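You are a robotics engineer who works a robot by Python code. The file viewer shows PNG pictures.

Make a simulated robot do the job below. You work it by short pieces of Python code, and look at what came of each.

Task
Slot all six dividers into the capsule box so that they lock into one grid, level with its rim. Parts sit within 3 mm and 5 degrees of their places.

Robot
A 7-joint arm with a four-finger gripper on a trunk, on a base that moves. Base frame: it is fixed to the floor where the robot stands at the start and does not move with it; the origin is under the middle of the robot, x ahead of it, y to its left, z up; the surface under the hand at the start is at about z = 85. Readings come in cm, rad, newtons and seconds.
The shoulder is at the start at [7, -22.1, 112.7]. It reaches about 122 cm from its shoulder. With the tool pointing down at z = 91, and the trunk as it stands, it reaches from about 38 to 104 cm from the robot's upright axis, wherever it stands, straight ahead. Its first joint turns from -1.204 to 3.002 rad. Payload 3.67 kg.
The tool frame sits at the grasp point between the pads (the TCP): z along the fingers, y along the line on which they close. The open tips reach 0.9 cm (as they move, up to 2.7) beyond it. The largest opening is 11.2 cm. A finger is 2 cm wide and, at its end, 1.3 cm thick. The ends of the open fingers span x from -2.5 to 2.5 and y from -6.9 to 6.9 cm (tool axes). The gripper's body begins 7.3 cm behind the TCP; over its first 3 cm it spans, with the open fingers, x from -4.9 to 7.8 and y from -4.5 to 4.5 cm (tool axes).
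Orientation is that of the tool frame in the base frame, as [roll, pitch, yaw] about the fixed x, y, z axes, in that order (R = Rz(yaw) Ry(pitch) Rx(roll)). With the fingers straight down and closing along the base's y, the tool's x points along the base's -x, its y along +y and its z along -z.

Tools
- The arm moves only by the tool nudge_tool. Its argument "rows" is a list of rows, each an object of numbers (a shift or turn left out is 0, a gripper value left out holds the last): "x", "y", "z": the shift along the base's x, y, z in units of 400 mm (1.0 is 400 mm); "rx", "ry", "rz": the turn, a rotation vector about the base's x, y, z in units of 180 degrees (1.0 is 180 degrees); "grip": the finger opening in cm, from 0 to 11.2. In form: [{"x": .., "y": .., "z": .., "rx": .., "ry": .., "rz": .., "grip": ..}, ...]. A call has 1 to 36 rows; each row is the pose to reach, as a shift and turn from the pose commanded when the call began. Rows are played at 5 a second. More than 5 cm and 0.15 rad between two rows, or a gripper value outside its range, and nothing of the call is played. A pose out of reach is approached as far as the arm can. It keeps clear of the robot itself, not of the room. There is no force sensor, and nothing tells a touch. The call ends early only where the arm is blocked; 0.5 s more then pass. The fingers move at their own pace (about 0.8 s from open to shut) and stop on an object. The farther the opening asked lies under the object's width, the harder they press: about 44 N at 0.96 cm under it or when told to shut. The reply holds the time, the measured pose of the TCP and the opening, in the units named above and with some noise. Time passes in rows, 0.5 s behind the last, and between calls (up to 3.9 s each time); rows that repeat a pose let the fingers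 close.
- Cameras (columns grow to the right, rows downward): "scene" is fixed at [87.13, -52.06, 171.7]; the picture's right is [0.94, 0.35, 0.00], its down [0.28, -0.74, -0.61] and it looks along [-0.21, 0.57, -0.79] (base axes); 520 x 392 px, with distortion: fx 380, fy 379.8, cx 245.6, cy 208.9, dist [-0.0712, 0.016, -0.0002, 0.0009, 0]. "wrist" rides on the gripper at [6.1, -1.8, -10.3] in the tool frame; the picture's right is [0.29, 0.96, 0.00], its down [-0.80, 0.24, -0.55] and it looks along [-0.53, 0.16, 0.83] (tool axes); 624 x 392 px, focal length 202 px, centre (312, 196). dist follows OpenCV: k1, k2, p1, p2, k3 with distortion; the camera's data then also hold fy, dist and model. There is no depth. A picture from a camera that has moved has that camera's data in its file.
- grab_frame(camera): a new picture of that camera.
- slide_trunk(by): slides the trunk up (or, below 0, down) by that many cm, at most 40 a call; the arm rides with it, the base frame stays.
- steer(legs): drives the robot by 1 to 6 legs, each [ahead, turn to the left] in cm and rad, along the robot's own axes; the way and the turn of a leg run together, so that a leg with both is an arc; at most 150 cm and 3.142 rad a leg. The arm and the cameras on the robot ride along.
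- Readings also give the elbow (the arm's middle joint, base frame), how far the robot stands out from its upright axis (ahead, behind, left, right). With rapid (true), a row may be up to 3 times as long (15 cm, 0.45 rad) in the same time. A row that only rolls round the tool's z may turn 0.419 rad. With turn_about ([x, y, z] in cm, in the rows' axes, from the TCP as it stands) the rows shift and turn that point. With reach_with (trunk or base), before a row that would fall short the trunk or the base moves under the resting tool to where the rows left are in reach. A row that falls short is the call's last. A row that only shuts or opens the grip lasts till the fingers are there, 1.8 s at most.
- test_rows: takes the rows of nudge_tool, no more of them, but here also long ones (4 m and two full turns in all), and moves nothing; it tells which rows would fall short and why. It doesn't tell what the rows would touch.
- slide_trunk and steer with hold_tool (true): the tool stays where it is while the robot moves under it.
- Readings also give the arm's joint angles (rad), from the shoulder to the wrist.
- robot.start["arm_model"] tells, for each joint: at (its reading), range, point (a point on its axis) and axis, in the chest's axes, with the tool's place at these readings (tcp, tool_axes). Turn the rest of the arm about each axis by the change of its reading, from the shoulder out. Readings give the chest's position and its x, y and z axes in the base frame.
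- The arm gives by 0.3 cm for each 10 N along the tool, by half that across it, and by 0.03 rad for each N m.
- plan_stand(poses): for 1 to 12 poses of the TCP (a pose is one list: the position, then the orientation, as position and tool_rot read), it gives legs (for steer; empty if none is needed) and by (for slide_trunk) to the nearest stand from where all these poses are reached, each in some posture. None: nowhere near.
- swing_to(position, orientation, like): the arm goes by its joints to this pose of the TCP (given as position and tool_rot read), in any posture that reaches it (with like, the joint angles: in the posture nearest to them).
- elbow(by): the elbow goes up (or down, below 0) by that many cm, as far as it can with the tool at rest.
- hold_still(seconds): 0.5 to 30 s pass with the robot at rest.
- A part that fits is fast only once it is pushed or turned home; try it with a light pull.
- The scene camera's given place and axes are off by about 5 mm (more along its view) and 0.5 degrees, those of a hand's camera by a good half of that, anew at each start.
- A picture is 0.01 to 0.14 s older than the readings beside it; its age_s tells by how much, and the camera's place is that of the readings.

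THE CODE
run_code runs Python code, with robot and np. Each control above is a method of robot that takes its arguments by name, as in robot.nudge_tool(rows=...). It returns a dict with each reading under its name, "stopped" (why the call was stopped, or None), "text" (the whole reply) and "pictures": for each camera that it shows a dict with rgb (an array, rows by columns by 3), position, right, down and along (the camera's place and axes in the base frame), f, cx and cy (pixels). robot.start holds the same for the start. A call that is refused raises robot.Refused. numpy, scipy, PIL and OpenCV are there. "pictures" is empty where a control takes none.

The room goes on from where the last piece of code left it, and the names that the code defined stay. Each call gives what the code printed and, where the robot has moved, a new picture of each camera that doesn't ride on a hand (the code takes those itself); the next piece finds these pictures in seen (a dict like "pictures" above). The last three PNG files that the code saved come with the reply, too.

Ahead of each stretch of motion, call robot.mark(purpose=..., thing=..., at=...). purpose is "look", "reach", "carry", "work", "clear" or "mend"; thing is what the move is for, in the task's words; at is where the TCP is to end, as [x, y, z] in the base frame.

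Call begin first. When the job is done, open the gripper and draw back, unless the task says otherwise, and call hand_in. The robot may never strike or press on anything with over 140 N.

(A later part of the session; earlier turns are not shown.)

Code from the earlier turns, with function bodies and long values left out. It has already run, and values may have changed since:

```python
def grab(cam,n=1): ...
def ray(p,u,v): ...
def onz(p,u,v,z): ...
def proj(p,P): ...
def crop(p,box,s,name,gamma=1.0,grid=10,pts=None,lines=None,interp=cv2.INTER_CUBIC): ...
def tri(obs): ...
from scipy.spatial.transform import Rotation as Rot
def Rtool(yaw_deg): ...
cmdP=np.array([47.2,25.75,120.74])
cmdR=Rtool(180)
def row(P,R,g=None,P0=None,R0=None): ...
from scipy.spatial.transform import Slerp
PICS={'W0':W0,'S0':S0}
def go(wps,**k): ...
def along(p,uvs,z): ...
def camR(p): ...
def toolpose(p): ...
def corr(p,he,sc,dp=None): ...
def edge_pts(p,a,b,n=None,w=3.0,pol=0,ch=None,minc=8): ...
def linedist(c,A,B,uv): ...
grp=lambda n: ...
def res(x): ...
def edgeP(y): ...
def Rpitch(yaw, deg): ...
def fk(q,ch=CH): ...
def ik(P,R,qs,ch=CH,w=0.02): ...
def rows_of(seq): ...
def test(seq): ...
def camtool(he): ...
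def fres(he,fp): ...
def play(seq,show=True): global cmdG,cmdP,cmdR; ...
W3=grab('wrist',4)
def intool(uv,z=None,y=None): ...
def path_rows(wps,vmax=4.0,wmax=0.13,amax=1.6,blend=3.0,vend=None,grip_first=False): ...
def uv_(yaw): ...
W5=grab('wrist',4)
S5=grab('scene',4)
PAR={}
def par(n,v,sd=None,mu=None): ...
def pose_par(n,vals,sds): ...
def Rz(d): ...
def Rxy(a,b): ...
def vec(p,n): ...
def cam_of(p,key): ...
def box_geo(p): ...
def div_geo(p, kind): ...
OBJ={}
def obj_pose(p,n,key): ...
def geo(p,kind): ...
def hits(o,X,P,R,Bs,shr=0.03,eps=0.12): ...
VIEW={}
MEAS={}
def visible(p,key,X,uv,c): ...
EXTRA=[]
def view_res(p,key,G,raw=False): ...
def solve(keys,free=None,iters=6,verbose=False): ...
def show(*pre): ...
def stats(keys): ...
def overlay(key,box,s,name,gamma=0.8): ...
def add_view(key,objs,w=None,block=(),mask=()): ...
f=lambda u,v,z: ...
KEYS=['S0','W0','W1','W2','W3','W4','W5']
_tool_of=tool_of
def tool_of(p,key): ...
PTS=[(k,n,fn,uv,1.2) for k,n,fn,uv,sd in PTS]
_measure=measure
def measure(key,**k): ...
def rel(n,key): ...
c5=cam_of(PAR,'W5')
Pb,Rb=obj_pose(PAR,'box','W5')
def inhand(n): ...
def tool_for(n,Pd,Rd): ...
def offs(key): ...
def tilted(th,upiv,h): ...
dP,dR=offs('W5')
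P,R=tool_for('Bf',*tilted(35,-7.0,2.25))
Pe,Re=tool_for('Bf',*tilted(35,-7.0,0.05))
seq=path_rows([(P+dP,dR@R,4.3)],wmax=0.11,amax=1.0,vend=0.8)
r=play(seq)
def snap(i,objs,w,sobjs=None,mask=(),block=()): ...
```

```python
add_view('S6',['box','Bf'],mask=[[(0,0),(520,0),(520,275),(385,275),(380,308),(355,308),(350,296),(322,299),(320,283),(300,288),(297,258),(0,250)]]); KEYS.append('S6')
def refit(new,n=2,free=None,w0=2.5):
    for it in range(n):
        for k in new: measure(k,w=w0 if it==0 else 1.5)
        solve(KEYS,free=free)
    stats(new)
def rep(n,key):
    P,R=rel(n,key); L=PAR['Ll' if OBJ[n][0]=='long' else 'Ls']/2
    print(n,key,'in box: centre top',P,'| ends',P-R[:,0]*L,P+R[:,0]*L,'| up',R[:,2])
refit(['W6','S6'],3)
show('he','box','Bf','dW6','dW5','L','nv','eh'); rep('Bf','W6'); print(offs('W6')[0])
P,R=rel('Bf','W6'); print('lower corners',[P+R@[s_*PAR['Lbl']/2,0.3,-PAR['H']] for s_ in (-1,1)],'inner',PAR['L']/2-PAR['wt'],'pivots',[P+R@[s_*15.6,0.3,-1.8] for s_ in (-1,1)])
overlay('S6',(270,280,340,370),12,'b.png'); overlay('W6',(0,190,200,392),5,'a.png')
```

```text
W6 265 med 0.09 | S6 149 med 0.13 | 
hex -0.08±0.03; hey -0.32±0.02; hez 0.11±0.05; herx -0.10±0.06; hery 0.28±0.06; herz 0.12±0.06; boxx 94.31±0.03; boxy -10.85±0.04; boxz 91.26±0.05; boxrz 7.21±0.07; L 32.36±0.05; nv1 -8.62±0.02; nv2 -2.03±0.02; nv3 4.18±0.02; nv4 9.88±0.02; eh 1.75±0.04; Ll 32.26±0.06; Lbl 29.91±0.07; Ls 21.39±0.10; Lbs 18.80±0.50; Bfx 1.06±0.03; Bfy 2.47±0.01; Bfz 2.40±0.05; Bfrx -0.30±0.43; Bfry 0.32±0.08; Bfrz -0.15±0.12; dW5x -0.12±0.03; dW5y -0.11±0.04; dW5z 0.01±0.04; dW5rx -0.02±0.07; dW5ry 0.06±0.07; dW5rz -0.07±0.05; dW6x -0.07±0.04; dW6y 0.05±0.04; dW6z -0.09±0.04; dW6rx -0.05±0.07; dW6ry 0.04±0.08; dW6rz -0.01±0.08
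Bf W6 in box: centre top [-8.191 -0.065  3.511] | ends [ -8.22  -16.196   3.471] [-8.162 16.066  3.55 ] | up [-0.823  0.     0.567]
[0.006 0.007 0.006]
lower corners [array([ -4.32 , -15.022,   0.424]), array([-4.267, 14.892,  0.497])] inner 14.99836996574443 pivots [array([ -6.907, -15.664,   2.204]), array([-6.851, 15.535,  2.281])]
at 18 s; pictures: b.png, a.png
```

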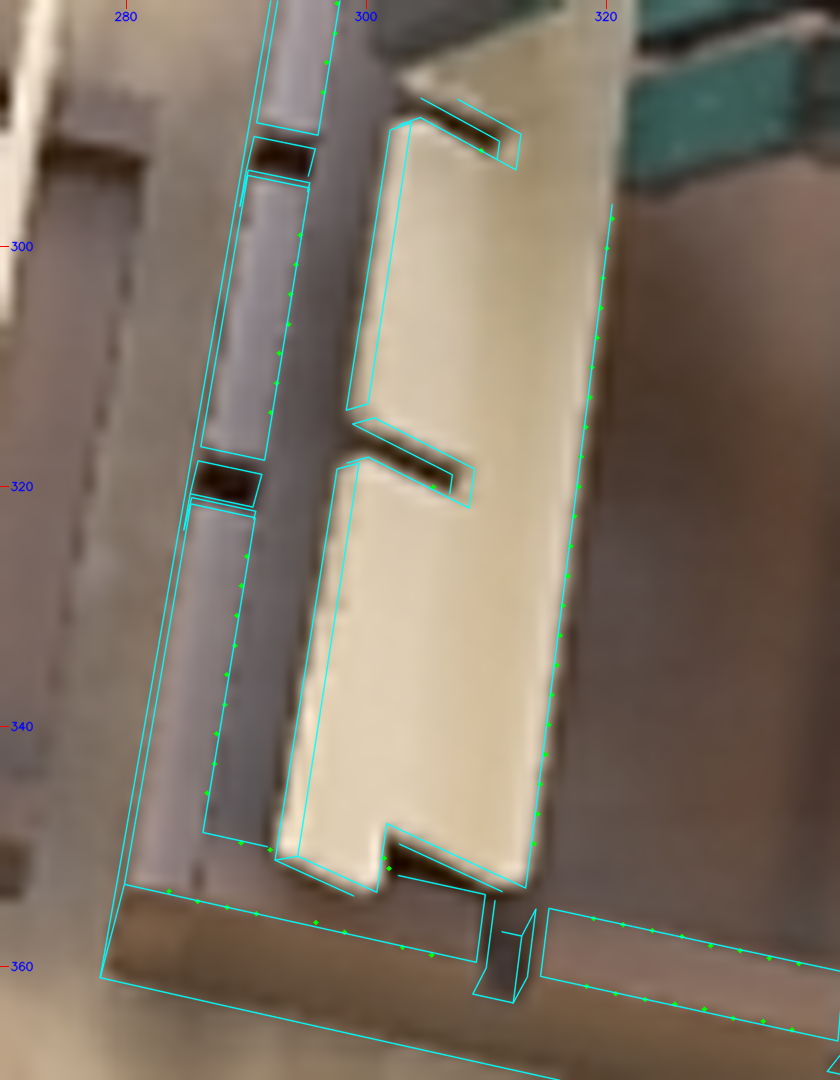

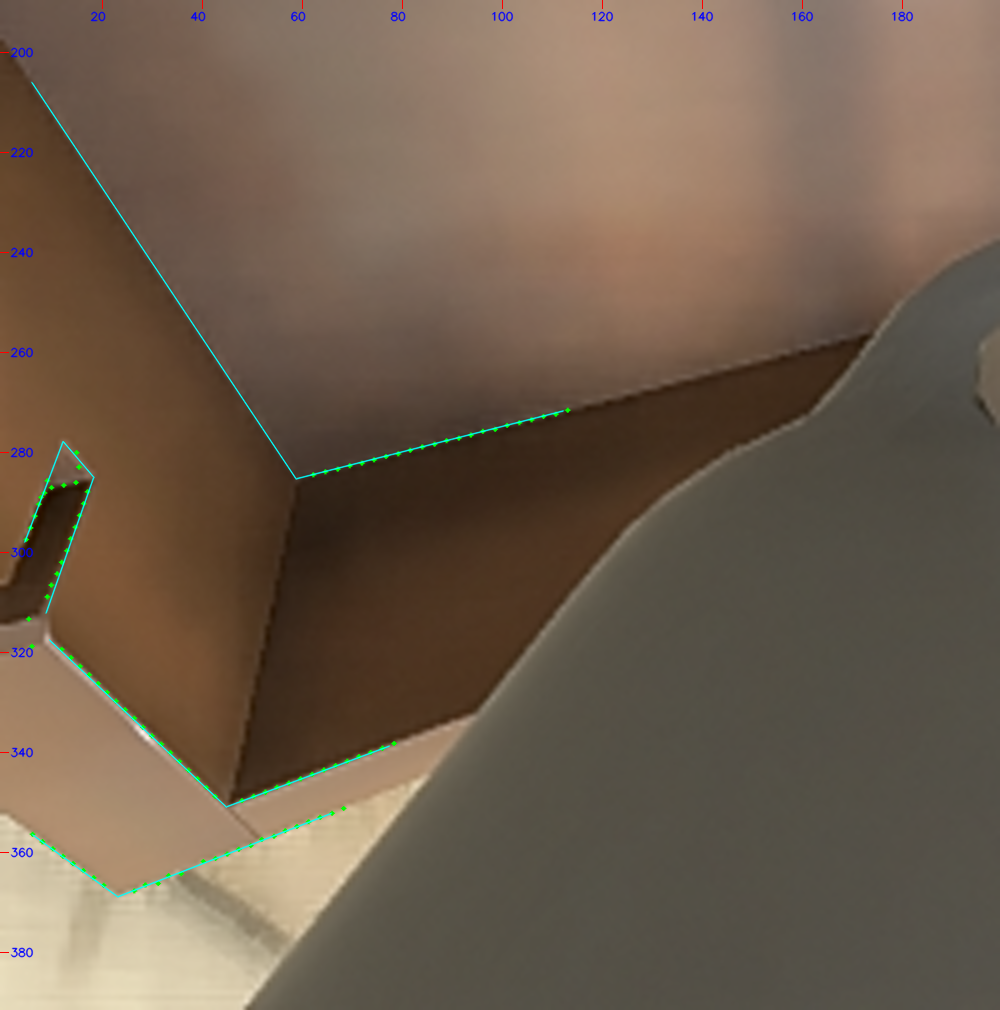

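```python
Pb,Rb=obj_pose(PAR,'box',None); bu,bv=Rb[:,0],Rb[:,1]
P0=cmdP+bv*0.06-bu*0.1
r=play([(P0-[0,0,h],cmdR,4.3) for h in (0.1,0.35,0.75,1.15)])
snap(7,['box','Bf'],5,['box','Bf'],mask=VIEW['S6']['mask'])
refit(['W7','S7'],2); rep('Bf','W7'); print(offs('W7')[0]); show('box','Bf','dW7')
d=np.abs(PICS['W7']['rgb']-PICS['W6']['rgb']).mean(2)
overlay('W7',(0,0,624,392),2.4,'a.png'); overlay('S7',(270,280,340,370),12,'b.png')
```

```text
4 rows; stopped None | cmd [ 89.331 -10.399  94.192] yaw -82.43 | pos [89.44, -10.3, 94.13] [2.531, 0.003, -1.441] w 5.0 t 18.8
cam-derived minus commanded [0.12  0.08  0.028] [ 0.008 -0.041 -0.007]
W7 235 med 0.09 | S7 152 med 0.10 | 
Bf W7 in box: centre top [-8.257  0.003  2.406] | ends [ -8.253 -16.133   2.386] [-8.26  16.138  2.427] | up [-0.823 -0.001  0.568]
[-0.057 -0.021 -0.03 ]
boxx 94.33±0.03; boxy -10.84±0.03; boxz 91.24±0.04; boxrz 7.23±0.07; Bfx 1.06±0.03; Bfy 2.47±0.01; Bfz 2.43±0.04; Bfrx -0.31±0.38; Bfry 0.31±0.08; Bfrz -0.15±0.10; dW7x -0.05±0.03; dW7y -0.05±0.03; dW7z 0.00±0.03; dW7rx -0.07±0.07; dW7ry 0.05±0.08; dW7rz 0.02±0.07
at 19 s; pictures: scene, a.png, b.png
```

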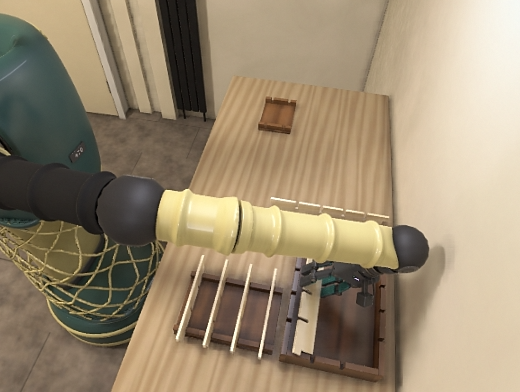

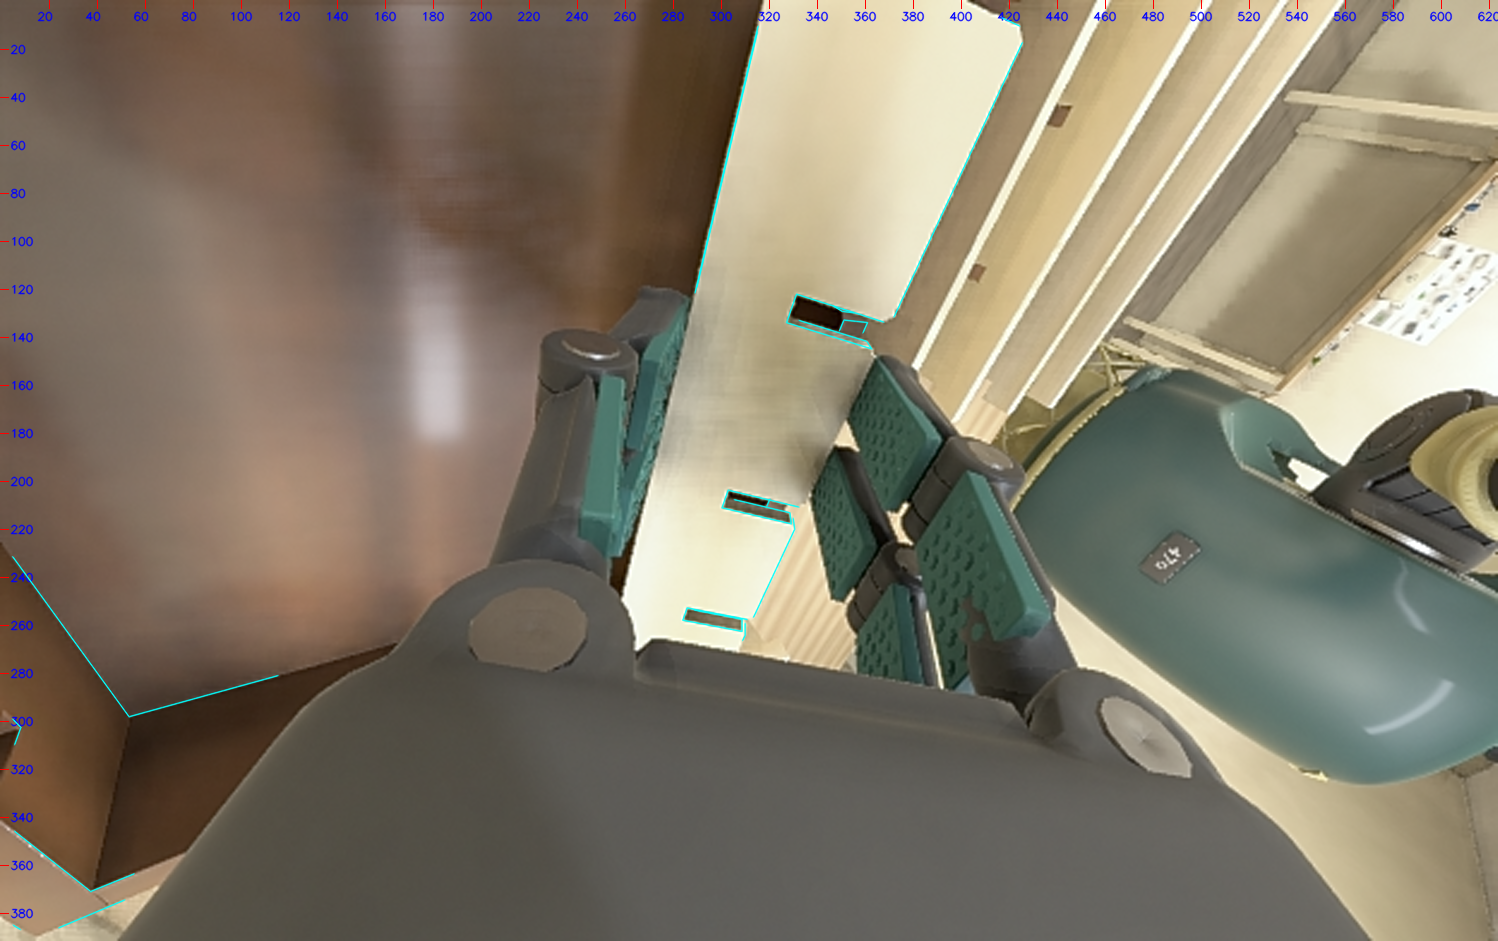

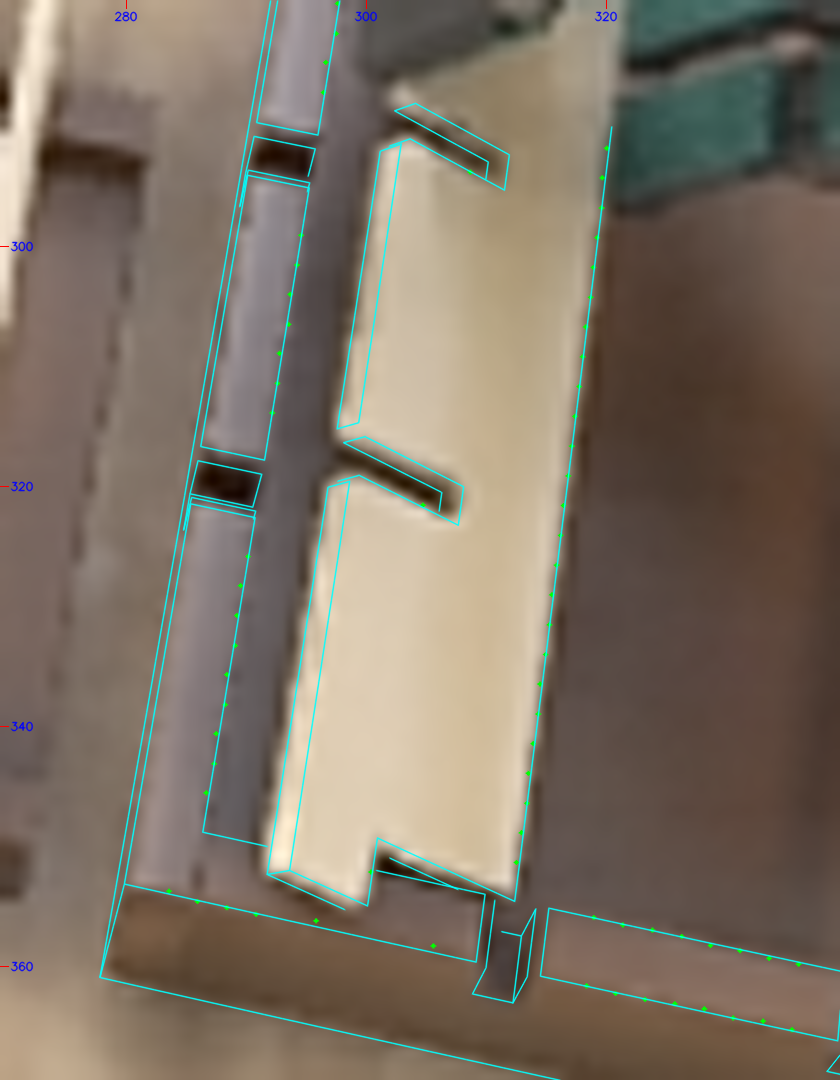

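```python
P0=cmdP.copy()
r=play([(P0-[0,0,h],cmdR,4.3) for h in (0.35,0.75,1.0,1.07)]+[(P0-[0,0,1.07],cmdR,7.5)]*2)
PICS['W8']=grab('wrist',3); PICS['S8']=grab('scene',4)
crop(PICS['W8'],(0,0,624,392),2.4,'a.png',grid=20); crop(PICS['S8'],(265,190,420,392),6,'b.png',0.8)
```

```text
6 rows; stopped None | cmd [ 89.331 -10.399  93.122] yaw -82.43 | pos [89.48, -10.33, 93.12] [2.531, 0.003, -1.441] w 7.52 t 20.2
at 21 s; pictures: scene, a.png, b.png
```

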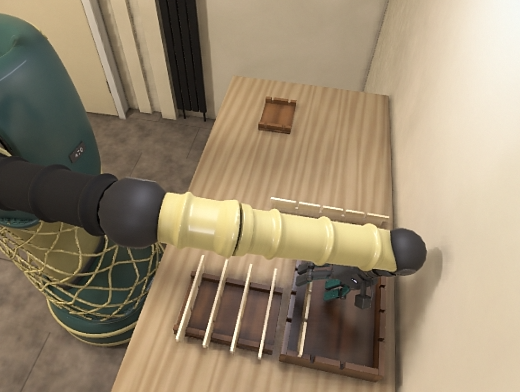

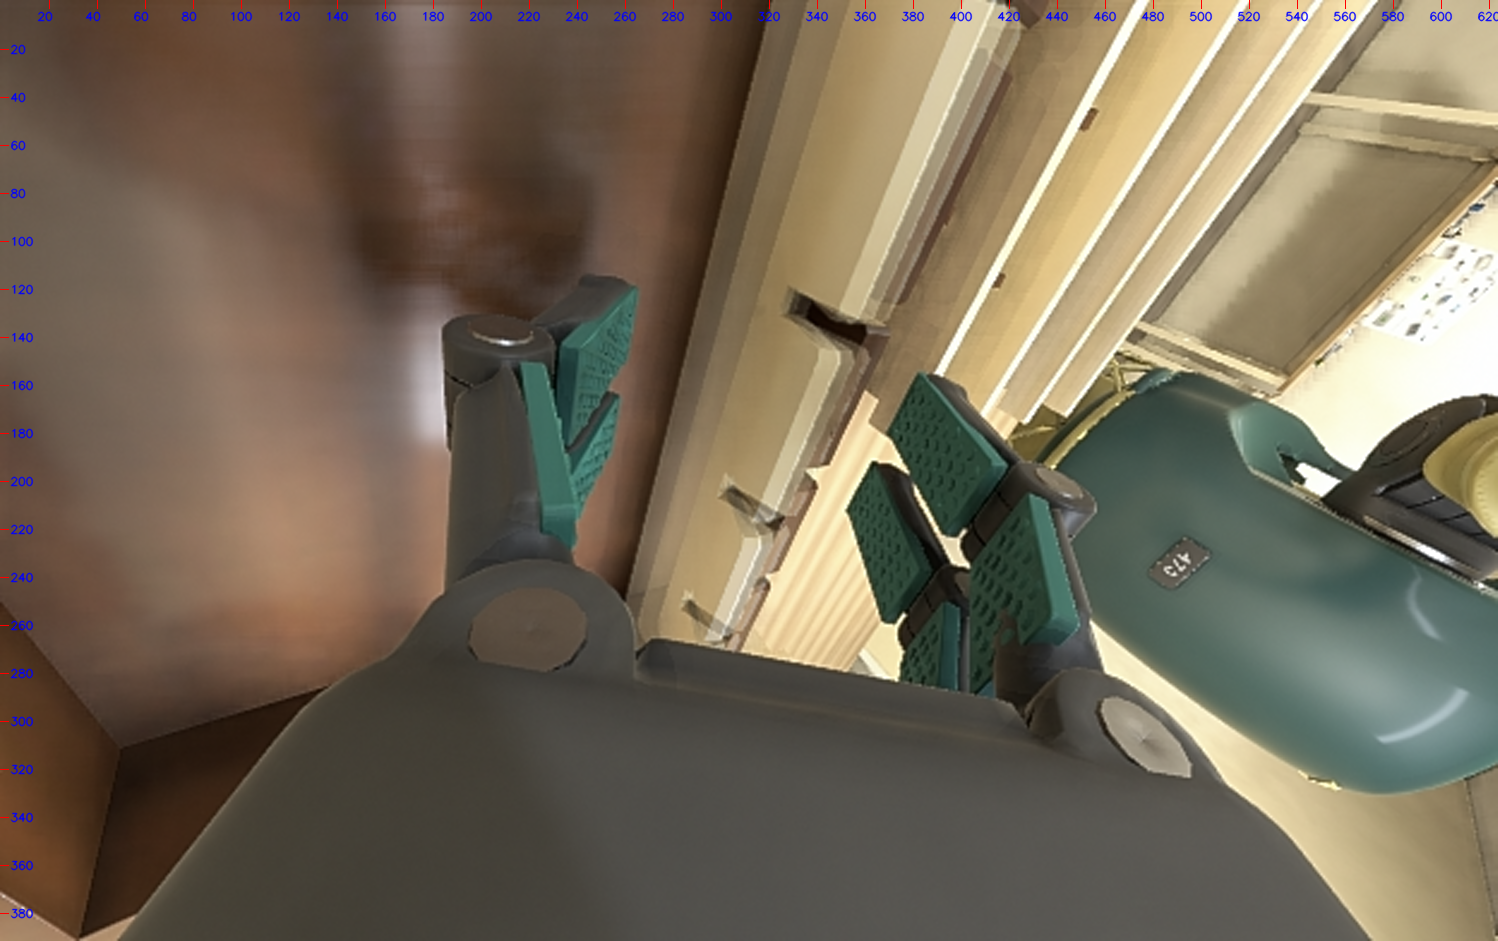

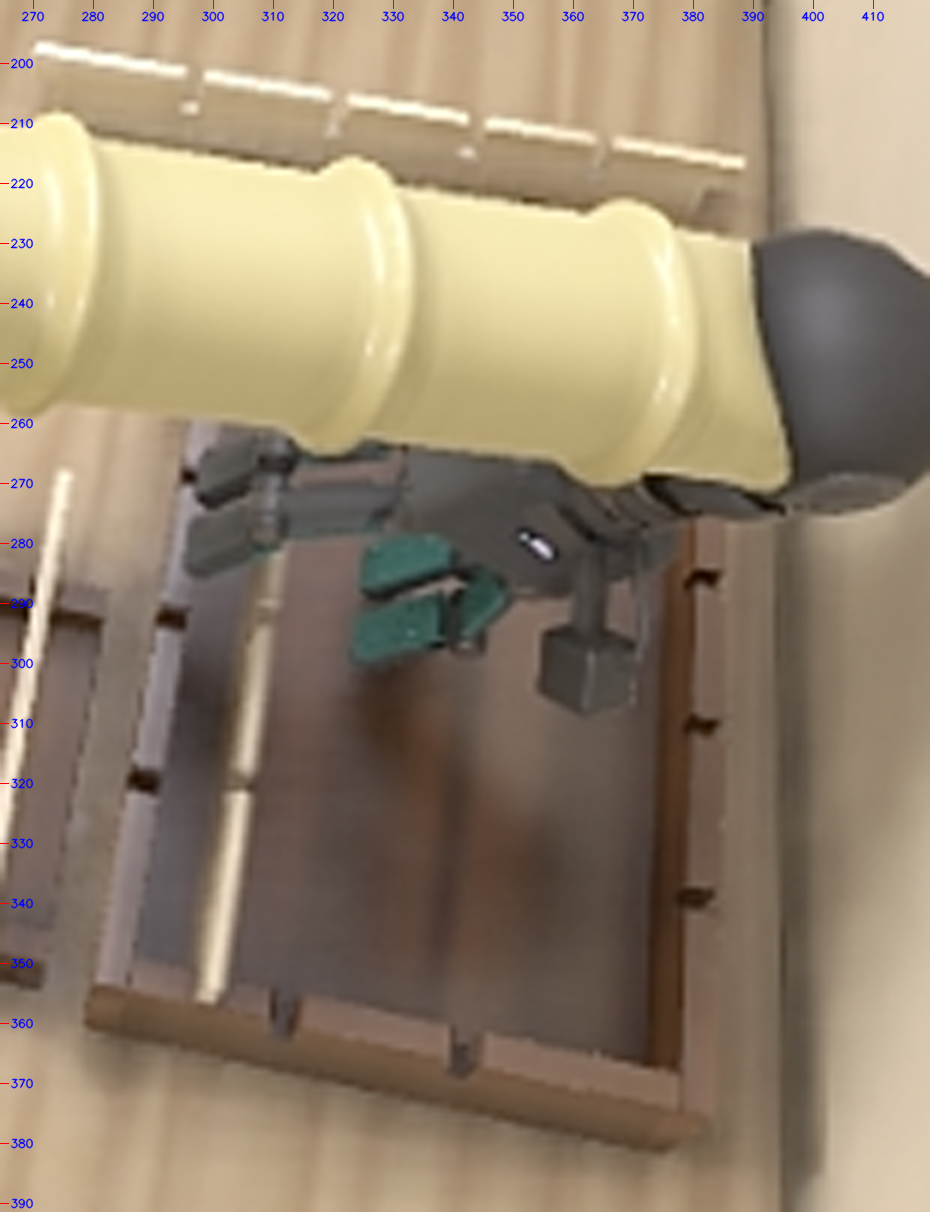

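```python
a=robot.grab_frame(camera='wrist')['pictures']['wrist']['rgb'].astype(float); b=robot.grab_frame(camera='wrist')['pictures']['wrist']['rgb'].astype(float)
print('frame change',np.percentile(np.abs(a-b),[50,99,99.9]))
OBJ['Bh']=('long','box',Rz(90)); pose_par('Bh',[-6.75,0,1.8,0,0,0],[1,.1,.2,3,.3,2])
snap(8,['box','Bh'],7.5,['box','Bh'],mask=[[(0,0),(520,0),(520,280),(385,280),(378,312),(350,312),(345,302),(320,303),(318,285),(293,288),(292,260),(0,255)]])
refit(['W8','S8'],3,w0=4); rep('Bh','W8'); show('box','Bh','dW8','eh')
overlay('W8',(220,0,460,290),4,'a.png'); overlay('S8',(270,280,340,370),12,'b.png')
```

```text
frame change [ 6. 14. 16.]
cam-derived minus commanded [ 0.009 -0.013  0.003] [ 0.042 -0.095 -0.024]
W8 427 med 0.09 | S8 149 med 0.10 | 
Bh W8 in box: centre top [-6.739  0.049  1.827] | ends [ -6.699 -16.089   1.872] [-6.779 16.188  1.783] | up [0.005 0.003 1.   ]
boxx 94.33±0.03; boxy -10.85±0.03; boxz 91.23±0.04; boxrz 7.23±0.07; eh 1.75±0.04; Bhx -6.74±0.02; Bhy 0.05±0.01; Bhz 1.83±0.01; Bhrx 0.30±0.17; Bhry 0.16±0.08; Bhrz 0.14±0.07; dW8x -0.04±0.03; dW8y 0.03±0.03; dW8z 0.00±0.03; dW8rx -0.00±0.06; dW8ry -0.01±0.06; dW8rz -0.06±0.06
at 22 s; pictures: a.png, b.png
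```

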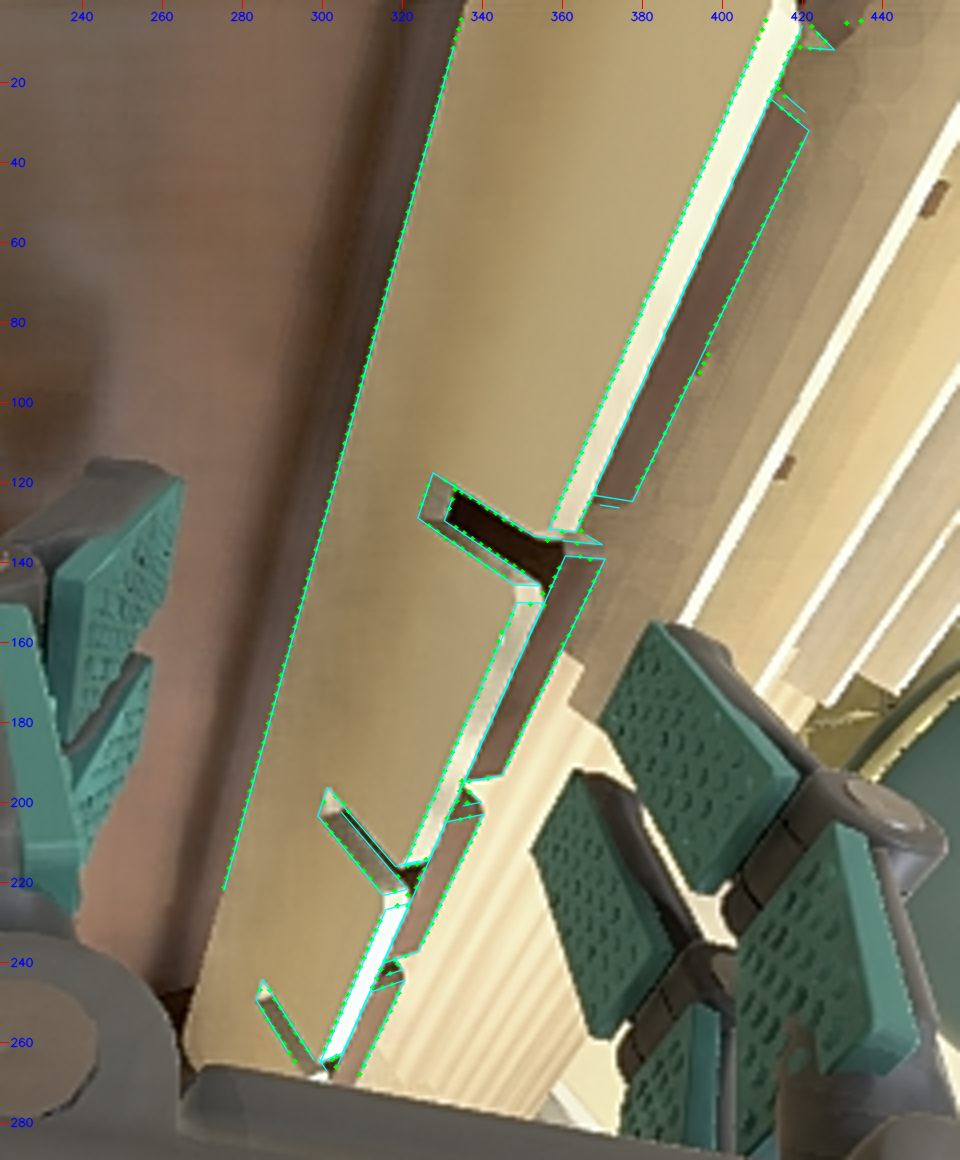

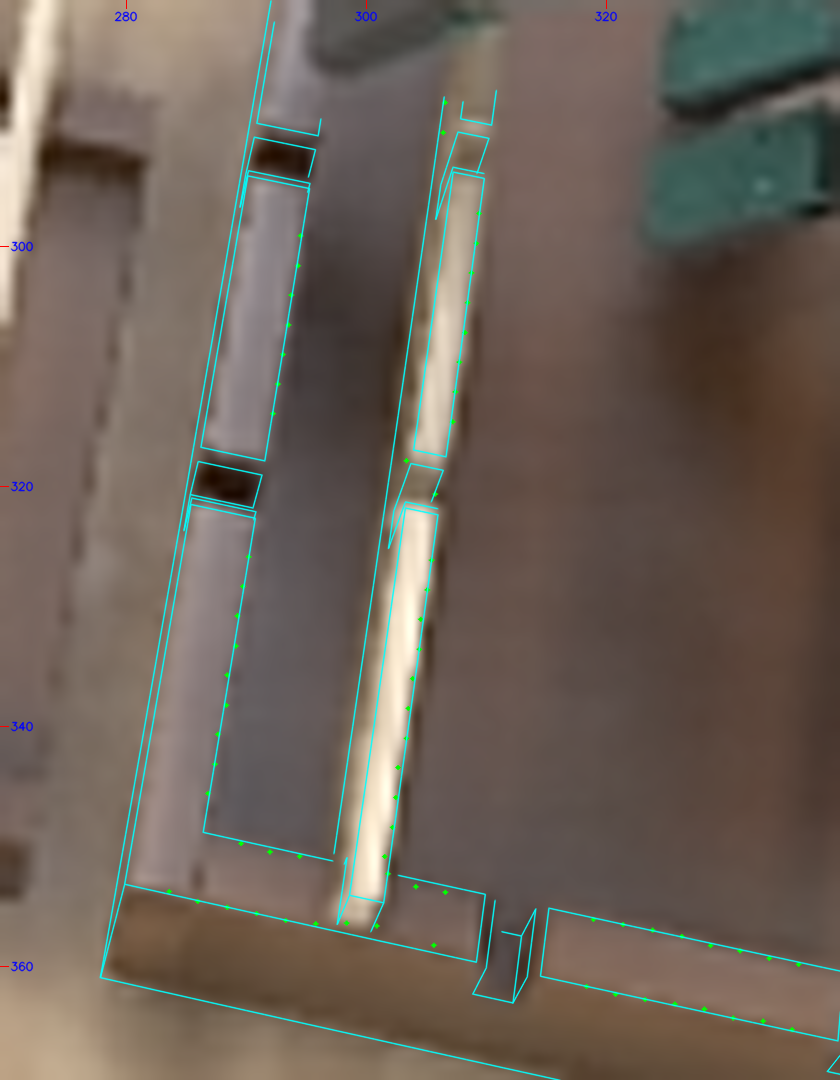

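```python
Pb,Rb=obj_pose(PAR,'box',None); bu,bv=Rb[:,0],Rb[:,1]; BY=PAR['boxrz']
def B2W(u,v,z):
    Pb,Rb=obj_pose(PAR,'box',None); return Pb+Rb@np.array([u,v,z])
Rv=Rtool(BY-90); seq=[]
tip0=(cmdP+cmdR[:,2]*2.3-Pb)@Rb; print(tip0)
sl=Slerp([0,1],Rot.from_matrix([cmdR,Rv]))
for a,g in zip((0.07,0.22,0.42,0.62,0.80,0.94,1.0),(6.5,5.2,4.0,3.2,2.4,2.4,2.4)):
    R=sl(a).as_matrix(); ext=2.3+0.37*min(1,a*2)
    tip=np.array([tip0[0]+(-6.74-tip0[0])*a,1.08,tip0[2]+(0.6-tip0[2])*min(1,a*2.5)])
    seq.append((B2W(*tip)-R[:,2]*ext,R,g))
seq+=[(B2W(-6.74,1.08,2.75),Rv,2.4),(B2W(-6.74,1.08,2.42),Rv,2.4)]
robot.mark(purpose='mend',thing='fallen long divider',at=seq[-1][0].tolist())
r=play(seq)
SM=[[(0,0),(520,0),(520,250),(380,250),(370,300),(290,300),(285,240),(0,240)]]
snap(9,['box','Bh'],2.4)
refit(['W9'],2); print(rel('tool','W9')); print(offs('W9')[0]); show('box','Bh','dW9','he')
overlay('W9',(0,0,624,392),2.4,'a.png'); crop(PICS['S9'],(265,190,420,392),6,'b.png',0.8)
```

```text
[-6.223  1.072  0.002]
9 rows; stopped None | cmd [ 87.512 -10.623  93.654] yaw -82.77 | pos [87.57, -10.43, 93.53] [-3.139, 0.004, -1.443] w 2.38 t 23.8
cam-derived minus commanded [ 0.119  0.108 -0.038] [ 0.163 -0.03   0.21 ]
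W9 858 med 0.12 | 
(array([-6.742,  1.141,  2.361]), array([[ 0.003, -1.   ,  0.   ],
       [-1.   , -0.003,  0.003],
       [-0.003, -0.   , -1.   ]]))
[-0.024 -0.066  0.017]
hex -0.07±0.03; hey -0.32±0.02; hez 0.08±0.04; herx -0.10±0.04; hery 0.28±0.05; herz 0.11±0.05; boxx 94.37±0.03; boxy -10.84±0.03; boxz 91.28±0.04; boxrz 7.24±0.06; Bhx -6.76±0.01; Bhy 0.05±0.01; Bhz 1.81±0.01; Bhrx 0.08±0.09; Bhry 0.07±0.06; Bhrz 0.00±0.04; dW9x -0.09±0.02; dW9y -0.05±0.02; dW9z 0.02±0.02; dW9rx 0.01±0.05; dW9ry 0.05±0.05; dW9rz -0.05±0.04
at 24 s; pictures: scene, a.png, b.png
```

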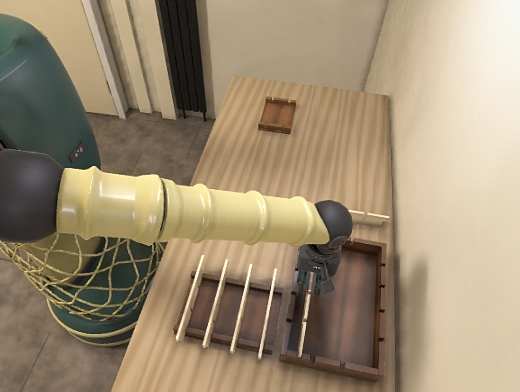

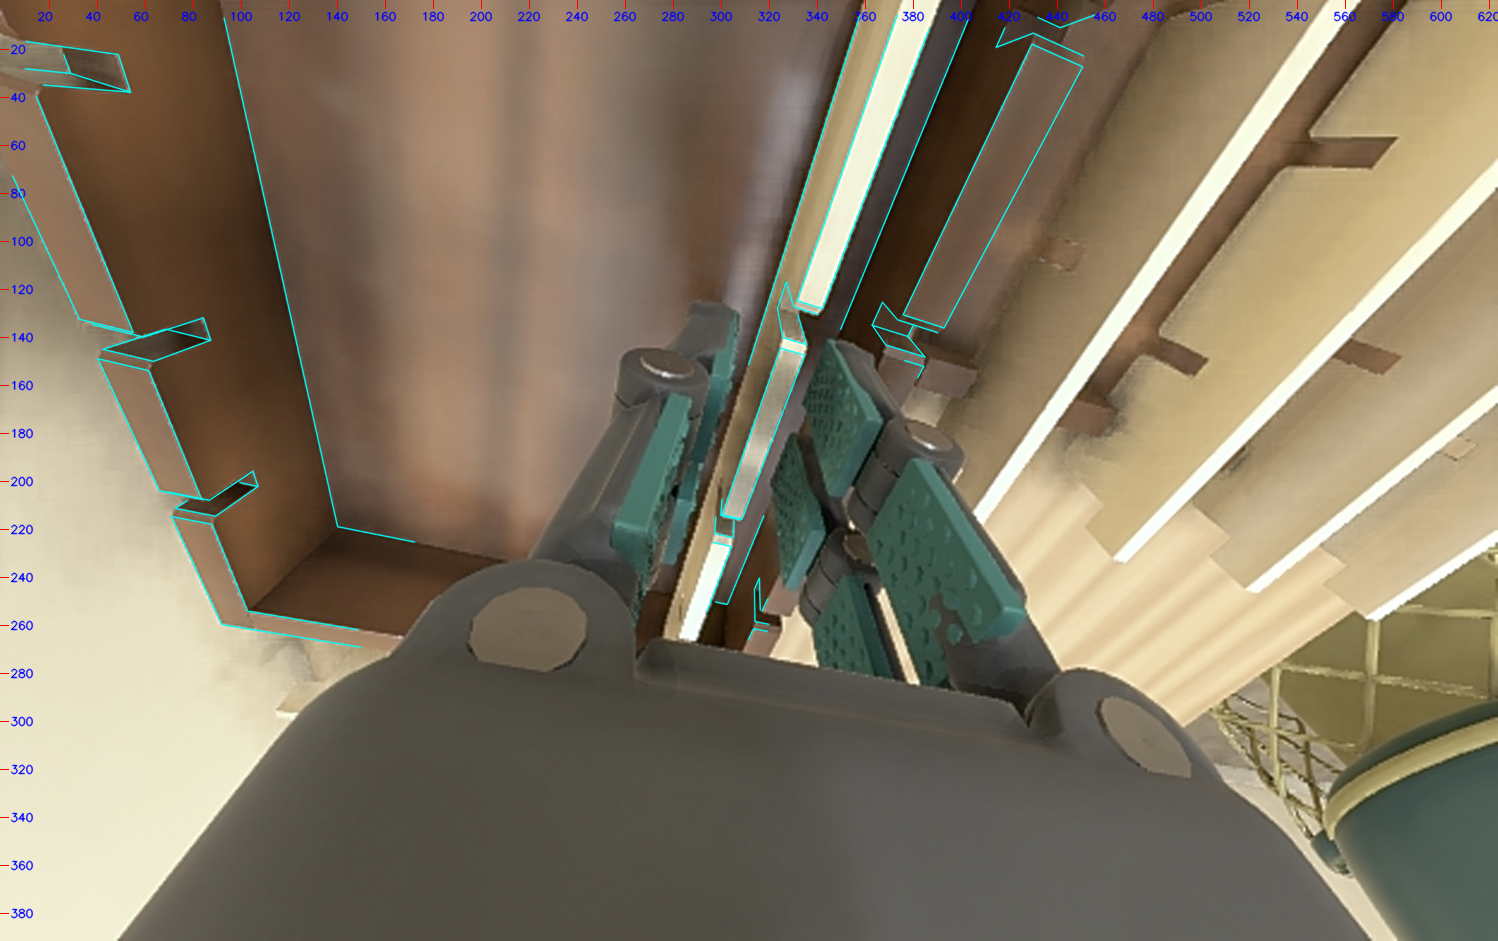

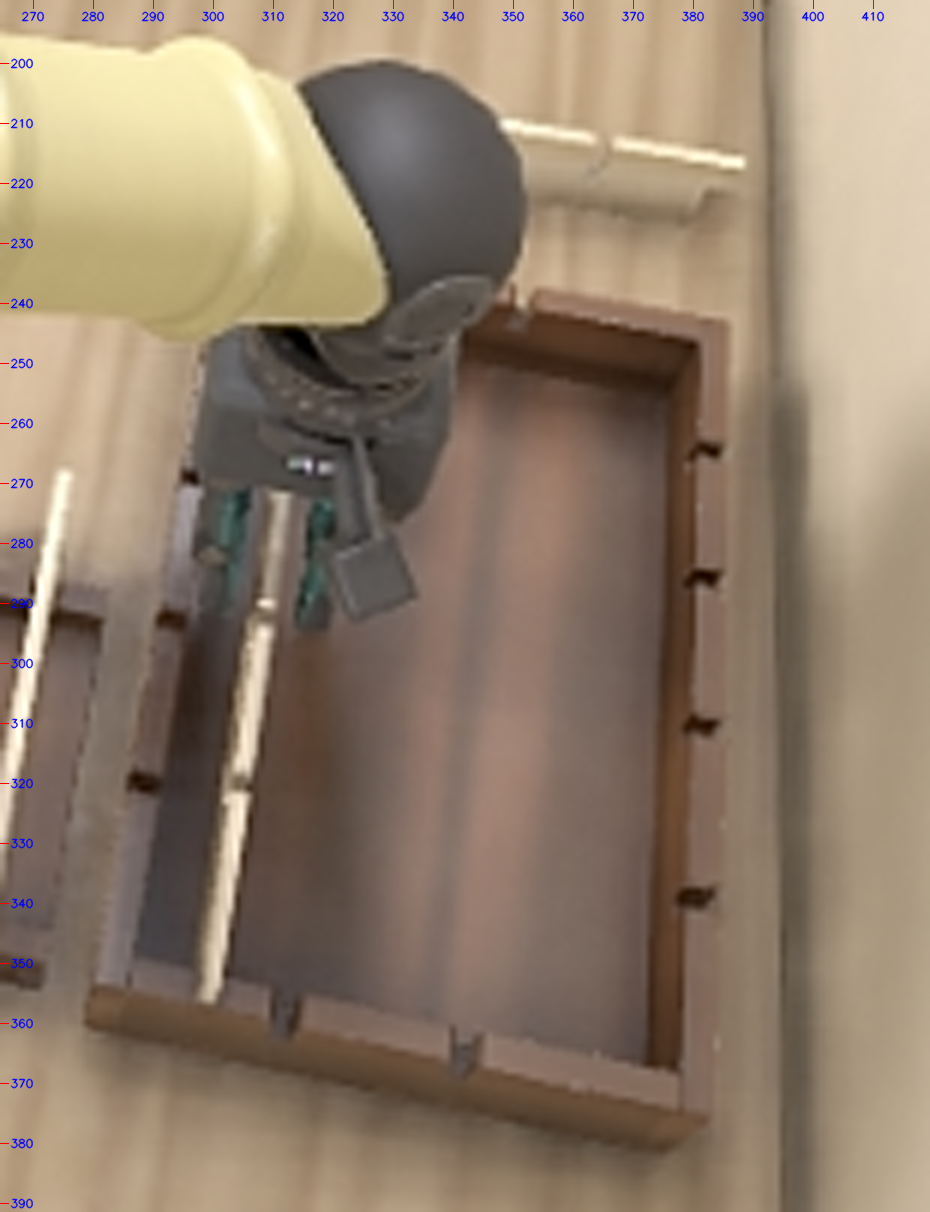

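```python
Pb,Rb=obj_pose(PAR,'box',None); bu,bv=Rb[:,0],Rb[:,1]; up=np.array([0,0,1.])
du=PAR['nu1']+6.742; P0=cmdP.copy(); R0=cmdR; R1=Rz(-0.15)@cmdR
seq=[(P0,R0,0)]+[(P0+bu*du*a-bv*0.04*min(1,a*3)+up*h,R1 if a>0.3 else R0,0) for a,h in ((0.02,0.25),(0.2,0.35),(0.52,0.35),(0.85,0.35),(1,0.35))]
robot.mark(purpose='carry',thing='first long divider',at=(P0+bu*du-up*1.8).tolist())
r=play(seq)
# upright in the hand: divider x = -tool x, divider z = -tool z
RU=np.diag([-1.,1,-1]); RU2=np.diag([1.,-1,-1])
OBJ['Bu']=('long','tool',RU); pose_par('Bu',[1.09,0,0.55,0,0,0],[.2,.1,.2,1,.5,.5])
snap(10,['box','Bu'],0.6,['box','Bu'],mask=[[(0,0),(520,0),(520,240),(372,240),(355,280),(350,298),(305,298),(300,250),(0,250)]])
refit(['W10','S10'],2); print(rel('tool','W10')); rep('Bu','W10'); print(offs('W10')[0]); show('box','Bu','dW10','he','nu')
overlay('W10',(0,0,624,392),2.4,'a.png'); overlay('S10',(280,280,350,372),12,'b.png')
```

```text
6 rows; stopped None | cmd [ 90.233 -10.318  94.004] yaw -82.92 | pos [90.34, -10.28, 94.04] [-3.141, 0.006, -1.445] w 0.59 t 25.8
cam-derived minus commanded [ 0.113  0.038 -0.058] [ 0.291 -0.091  0.316]
W10 779 med 0.10 | S10 252 med 0.13 | 
(array([-3.993,  1.064,  2.737]), array([[ 0.002, -1.   ,  0.   ],
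       [-1.   , -0.002,  0.004],
       [-0.004, -0.   , -1.   ]]))
Bu W10 in box: centre top [-3.986  0.022  2.257] | ends [ -3.959 -16.128   2.219] [-4.013 16.172  2.295] | up [ 0.004 -0.002  1.   ]
[-0.031 -0.035  0.007]
hex -0.07±0.02; hey -0.32±0.02; hez 0.09±0.04; herx -0.09±0.04; hery 0.29±0.05; herz 0.12±0.05; boxx 94.36±0.02; boxy -10.84±0.03; boxz 91.26±0.04; boxrz 7.24±0.06; nu1 -4.00±0.02; nu2 2.22±0.03; Bux 1.04±0.03; Buy -0.00±0.02; Buz 0.48±0.08; Burx 0.26±0.11; Bury 0.08±0.38; Burz -0.00±0.10; dW10x -0.07±0.02; dW10y 0.01±0.02; dW10z 0.05±0.02; dW10rx -0.07±0.05; dW10ry 0.09±0.05; dW10rz -0.05±0.04
at 26 s; pictures: scene, a.png, b.png
```

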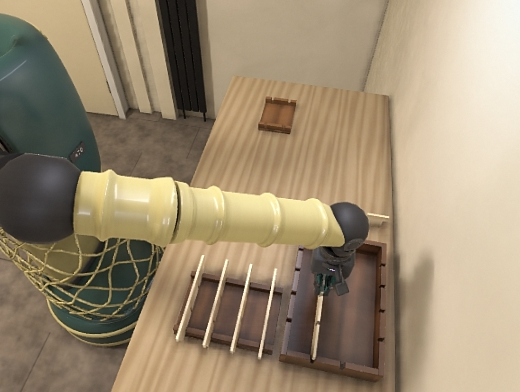

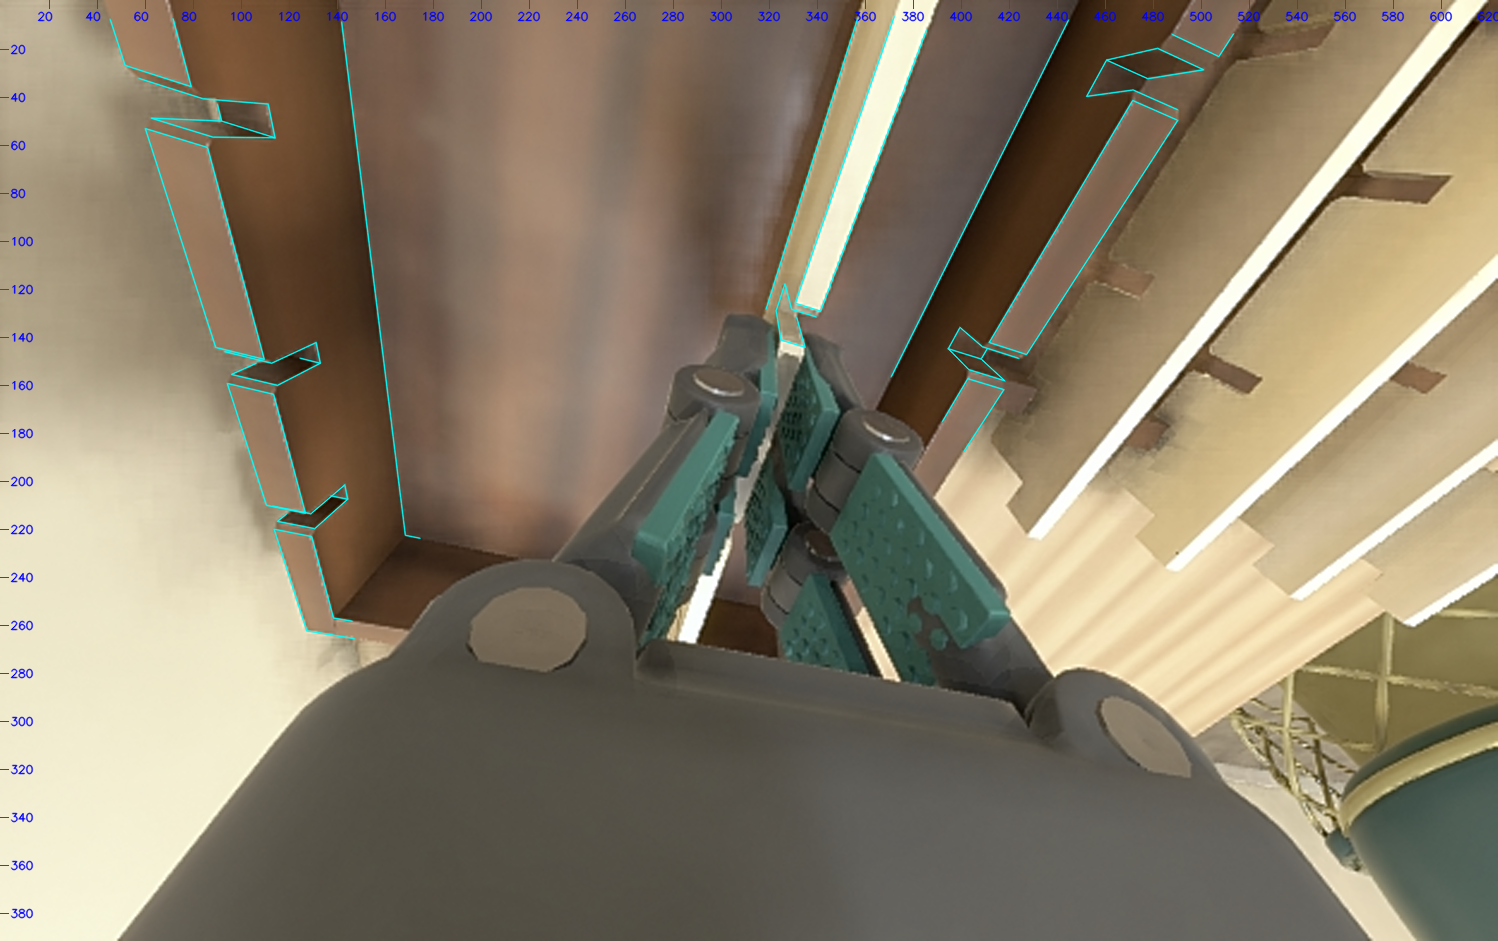

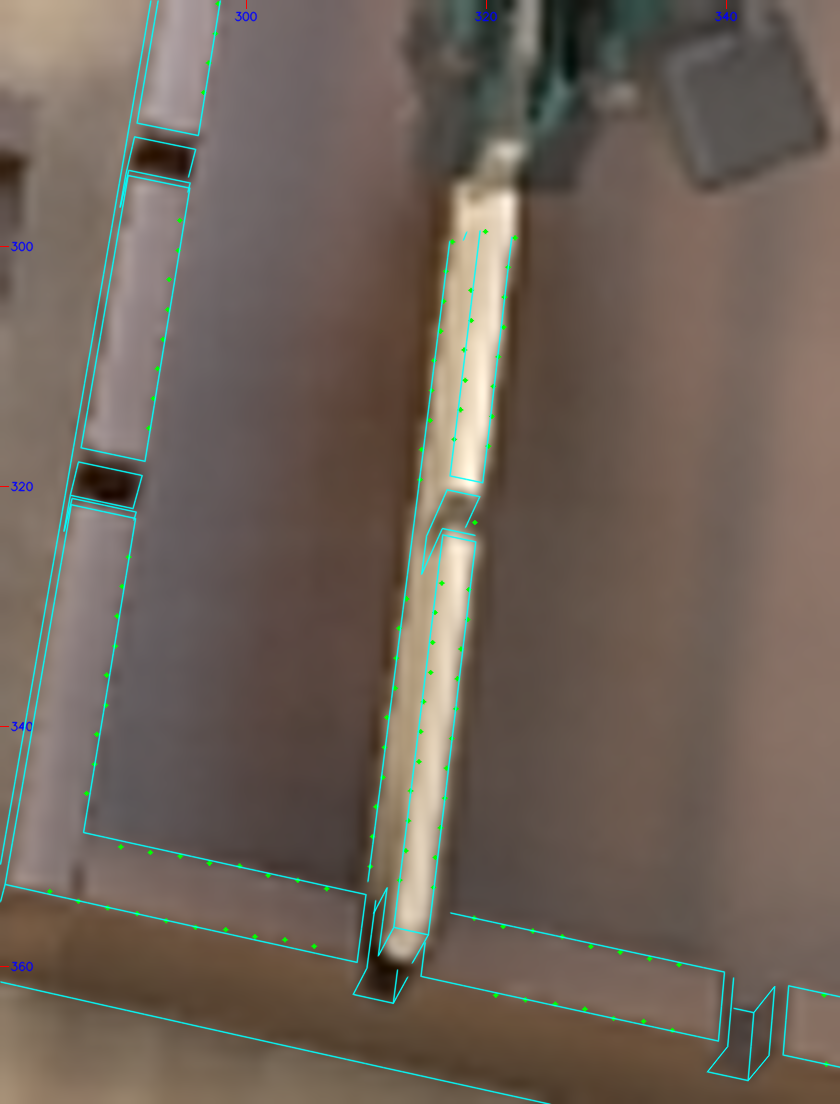

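```python
P0=cmdP.copy(); R1=Rz(-0.08)@cmdR
robot.mark(purpose='work',thing='first long divider',at=(P0-up*2.25).tolist())
r=play([(P0-up*h,R1,0) for h in (0.25,0.65,1.2,1.75,2.1,2.25)])
snap(11,['box','Bu'],0.6,['box','Bu'],mask=[[(0,0),(520,0),(520,240),(372,240),(355,284),(350,302),(305,302),(300,254),(0,254)]])
refit(['W11','S11'],2); print(rel('tool','W11')); rep('Bu','W11'); print(offs('W11')[0]); show('box','Bu','dW11')
overlay('W11',(0,0,624,392),2.4,'a.png'); crop(PICS['S11'],(280,280,350,372),12,'b.png',0.8)
```

```text
6 rows; stopped None | cmd [ 90.233 -10.318  91.754] yaw -83.0 | pos [90.39, -10.18, 91.73] [-3.139, 0.006, -1.443] w 0.59 t 27.4
cam-derived minus commanded [ 0.059 -0.053  0.014] [ 0.231 -0.129  0.401]
W11 794 med 0.10 | S11 249 med 0.11 | 
(array([-4.001,  1.062,  0.554]), array([[ 0.003, -1.   , -0.001],
       [-1.   , -0.003,  0.004],
       [-0.004,  0.001, -1.   ]]))
Bu W11 in box: centre top [-3.99   0.027  0.07 ] | ends [ -3.934 -16.124   0.035] [-4.046 16.178  0.105] | up [ 0.006 -0.002  1.   ]
[-0.016 -0.032 -0.038]
boxx 94.35±0.02; boxy -10.84±0.03; boxz 91.24±0.04; boxrz 7.25±0.06; Bux 1.04±0.03; Buy -0.01±0.02; Buz 0.48±0.07; Burx 0.31±0.09; Bury 0.09±0.32; Burz 0.00±0.09; dW11x -0.00±0.02; dW11y 0.09±0.02; dW11z 0.02±0.02; dW11rx -0.03±0.04; dW11ry 0.20±0.06; dW11rz 0.04±0.04
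at 27 s; pictures: scene, a.png, b.png
```

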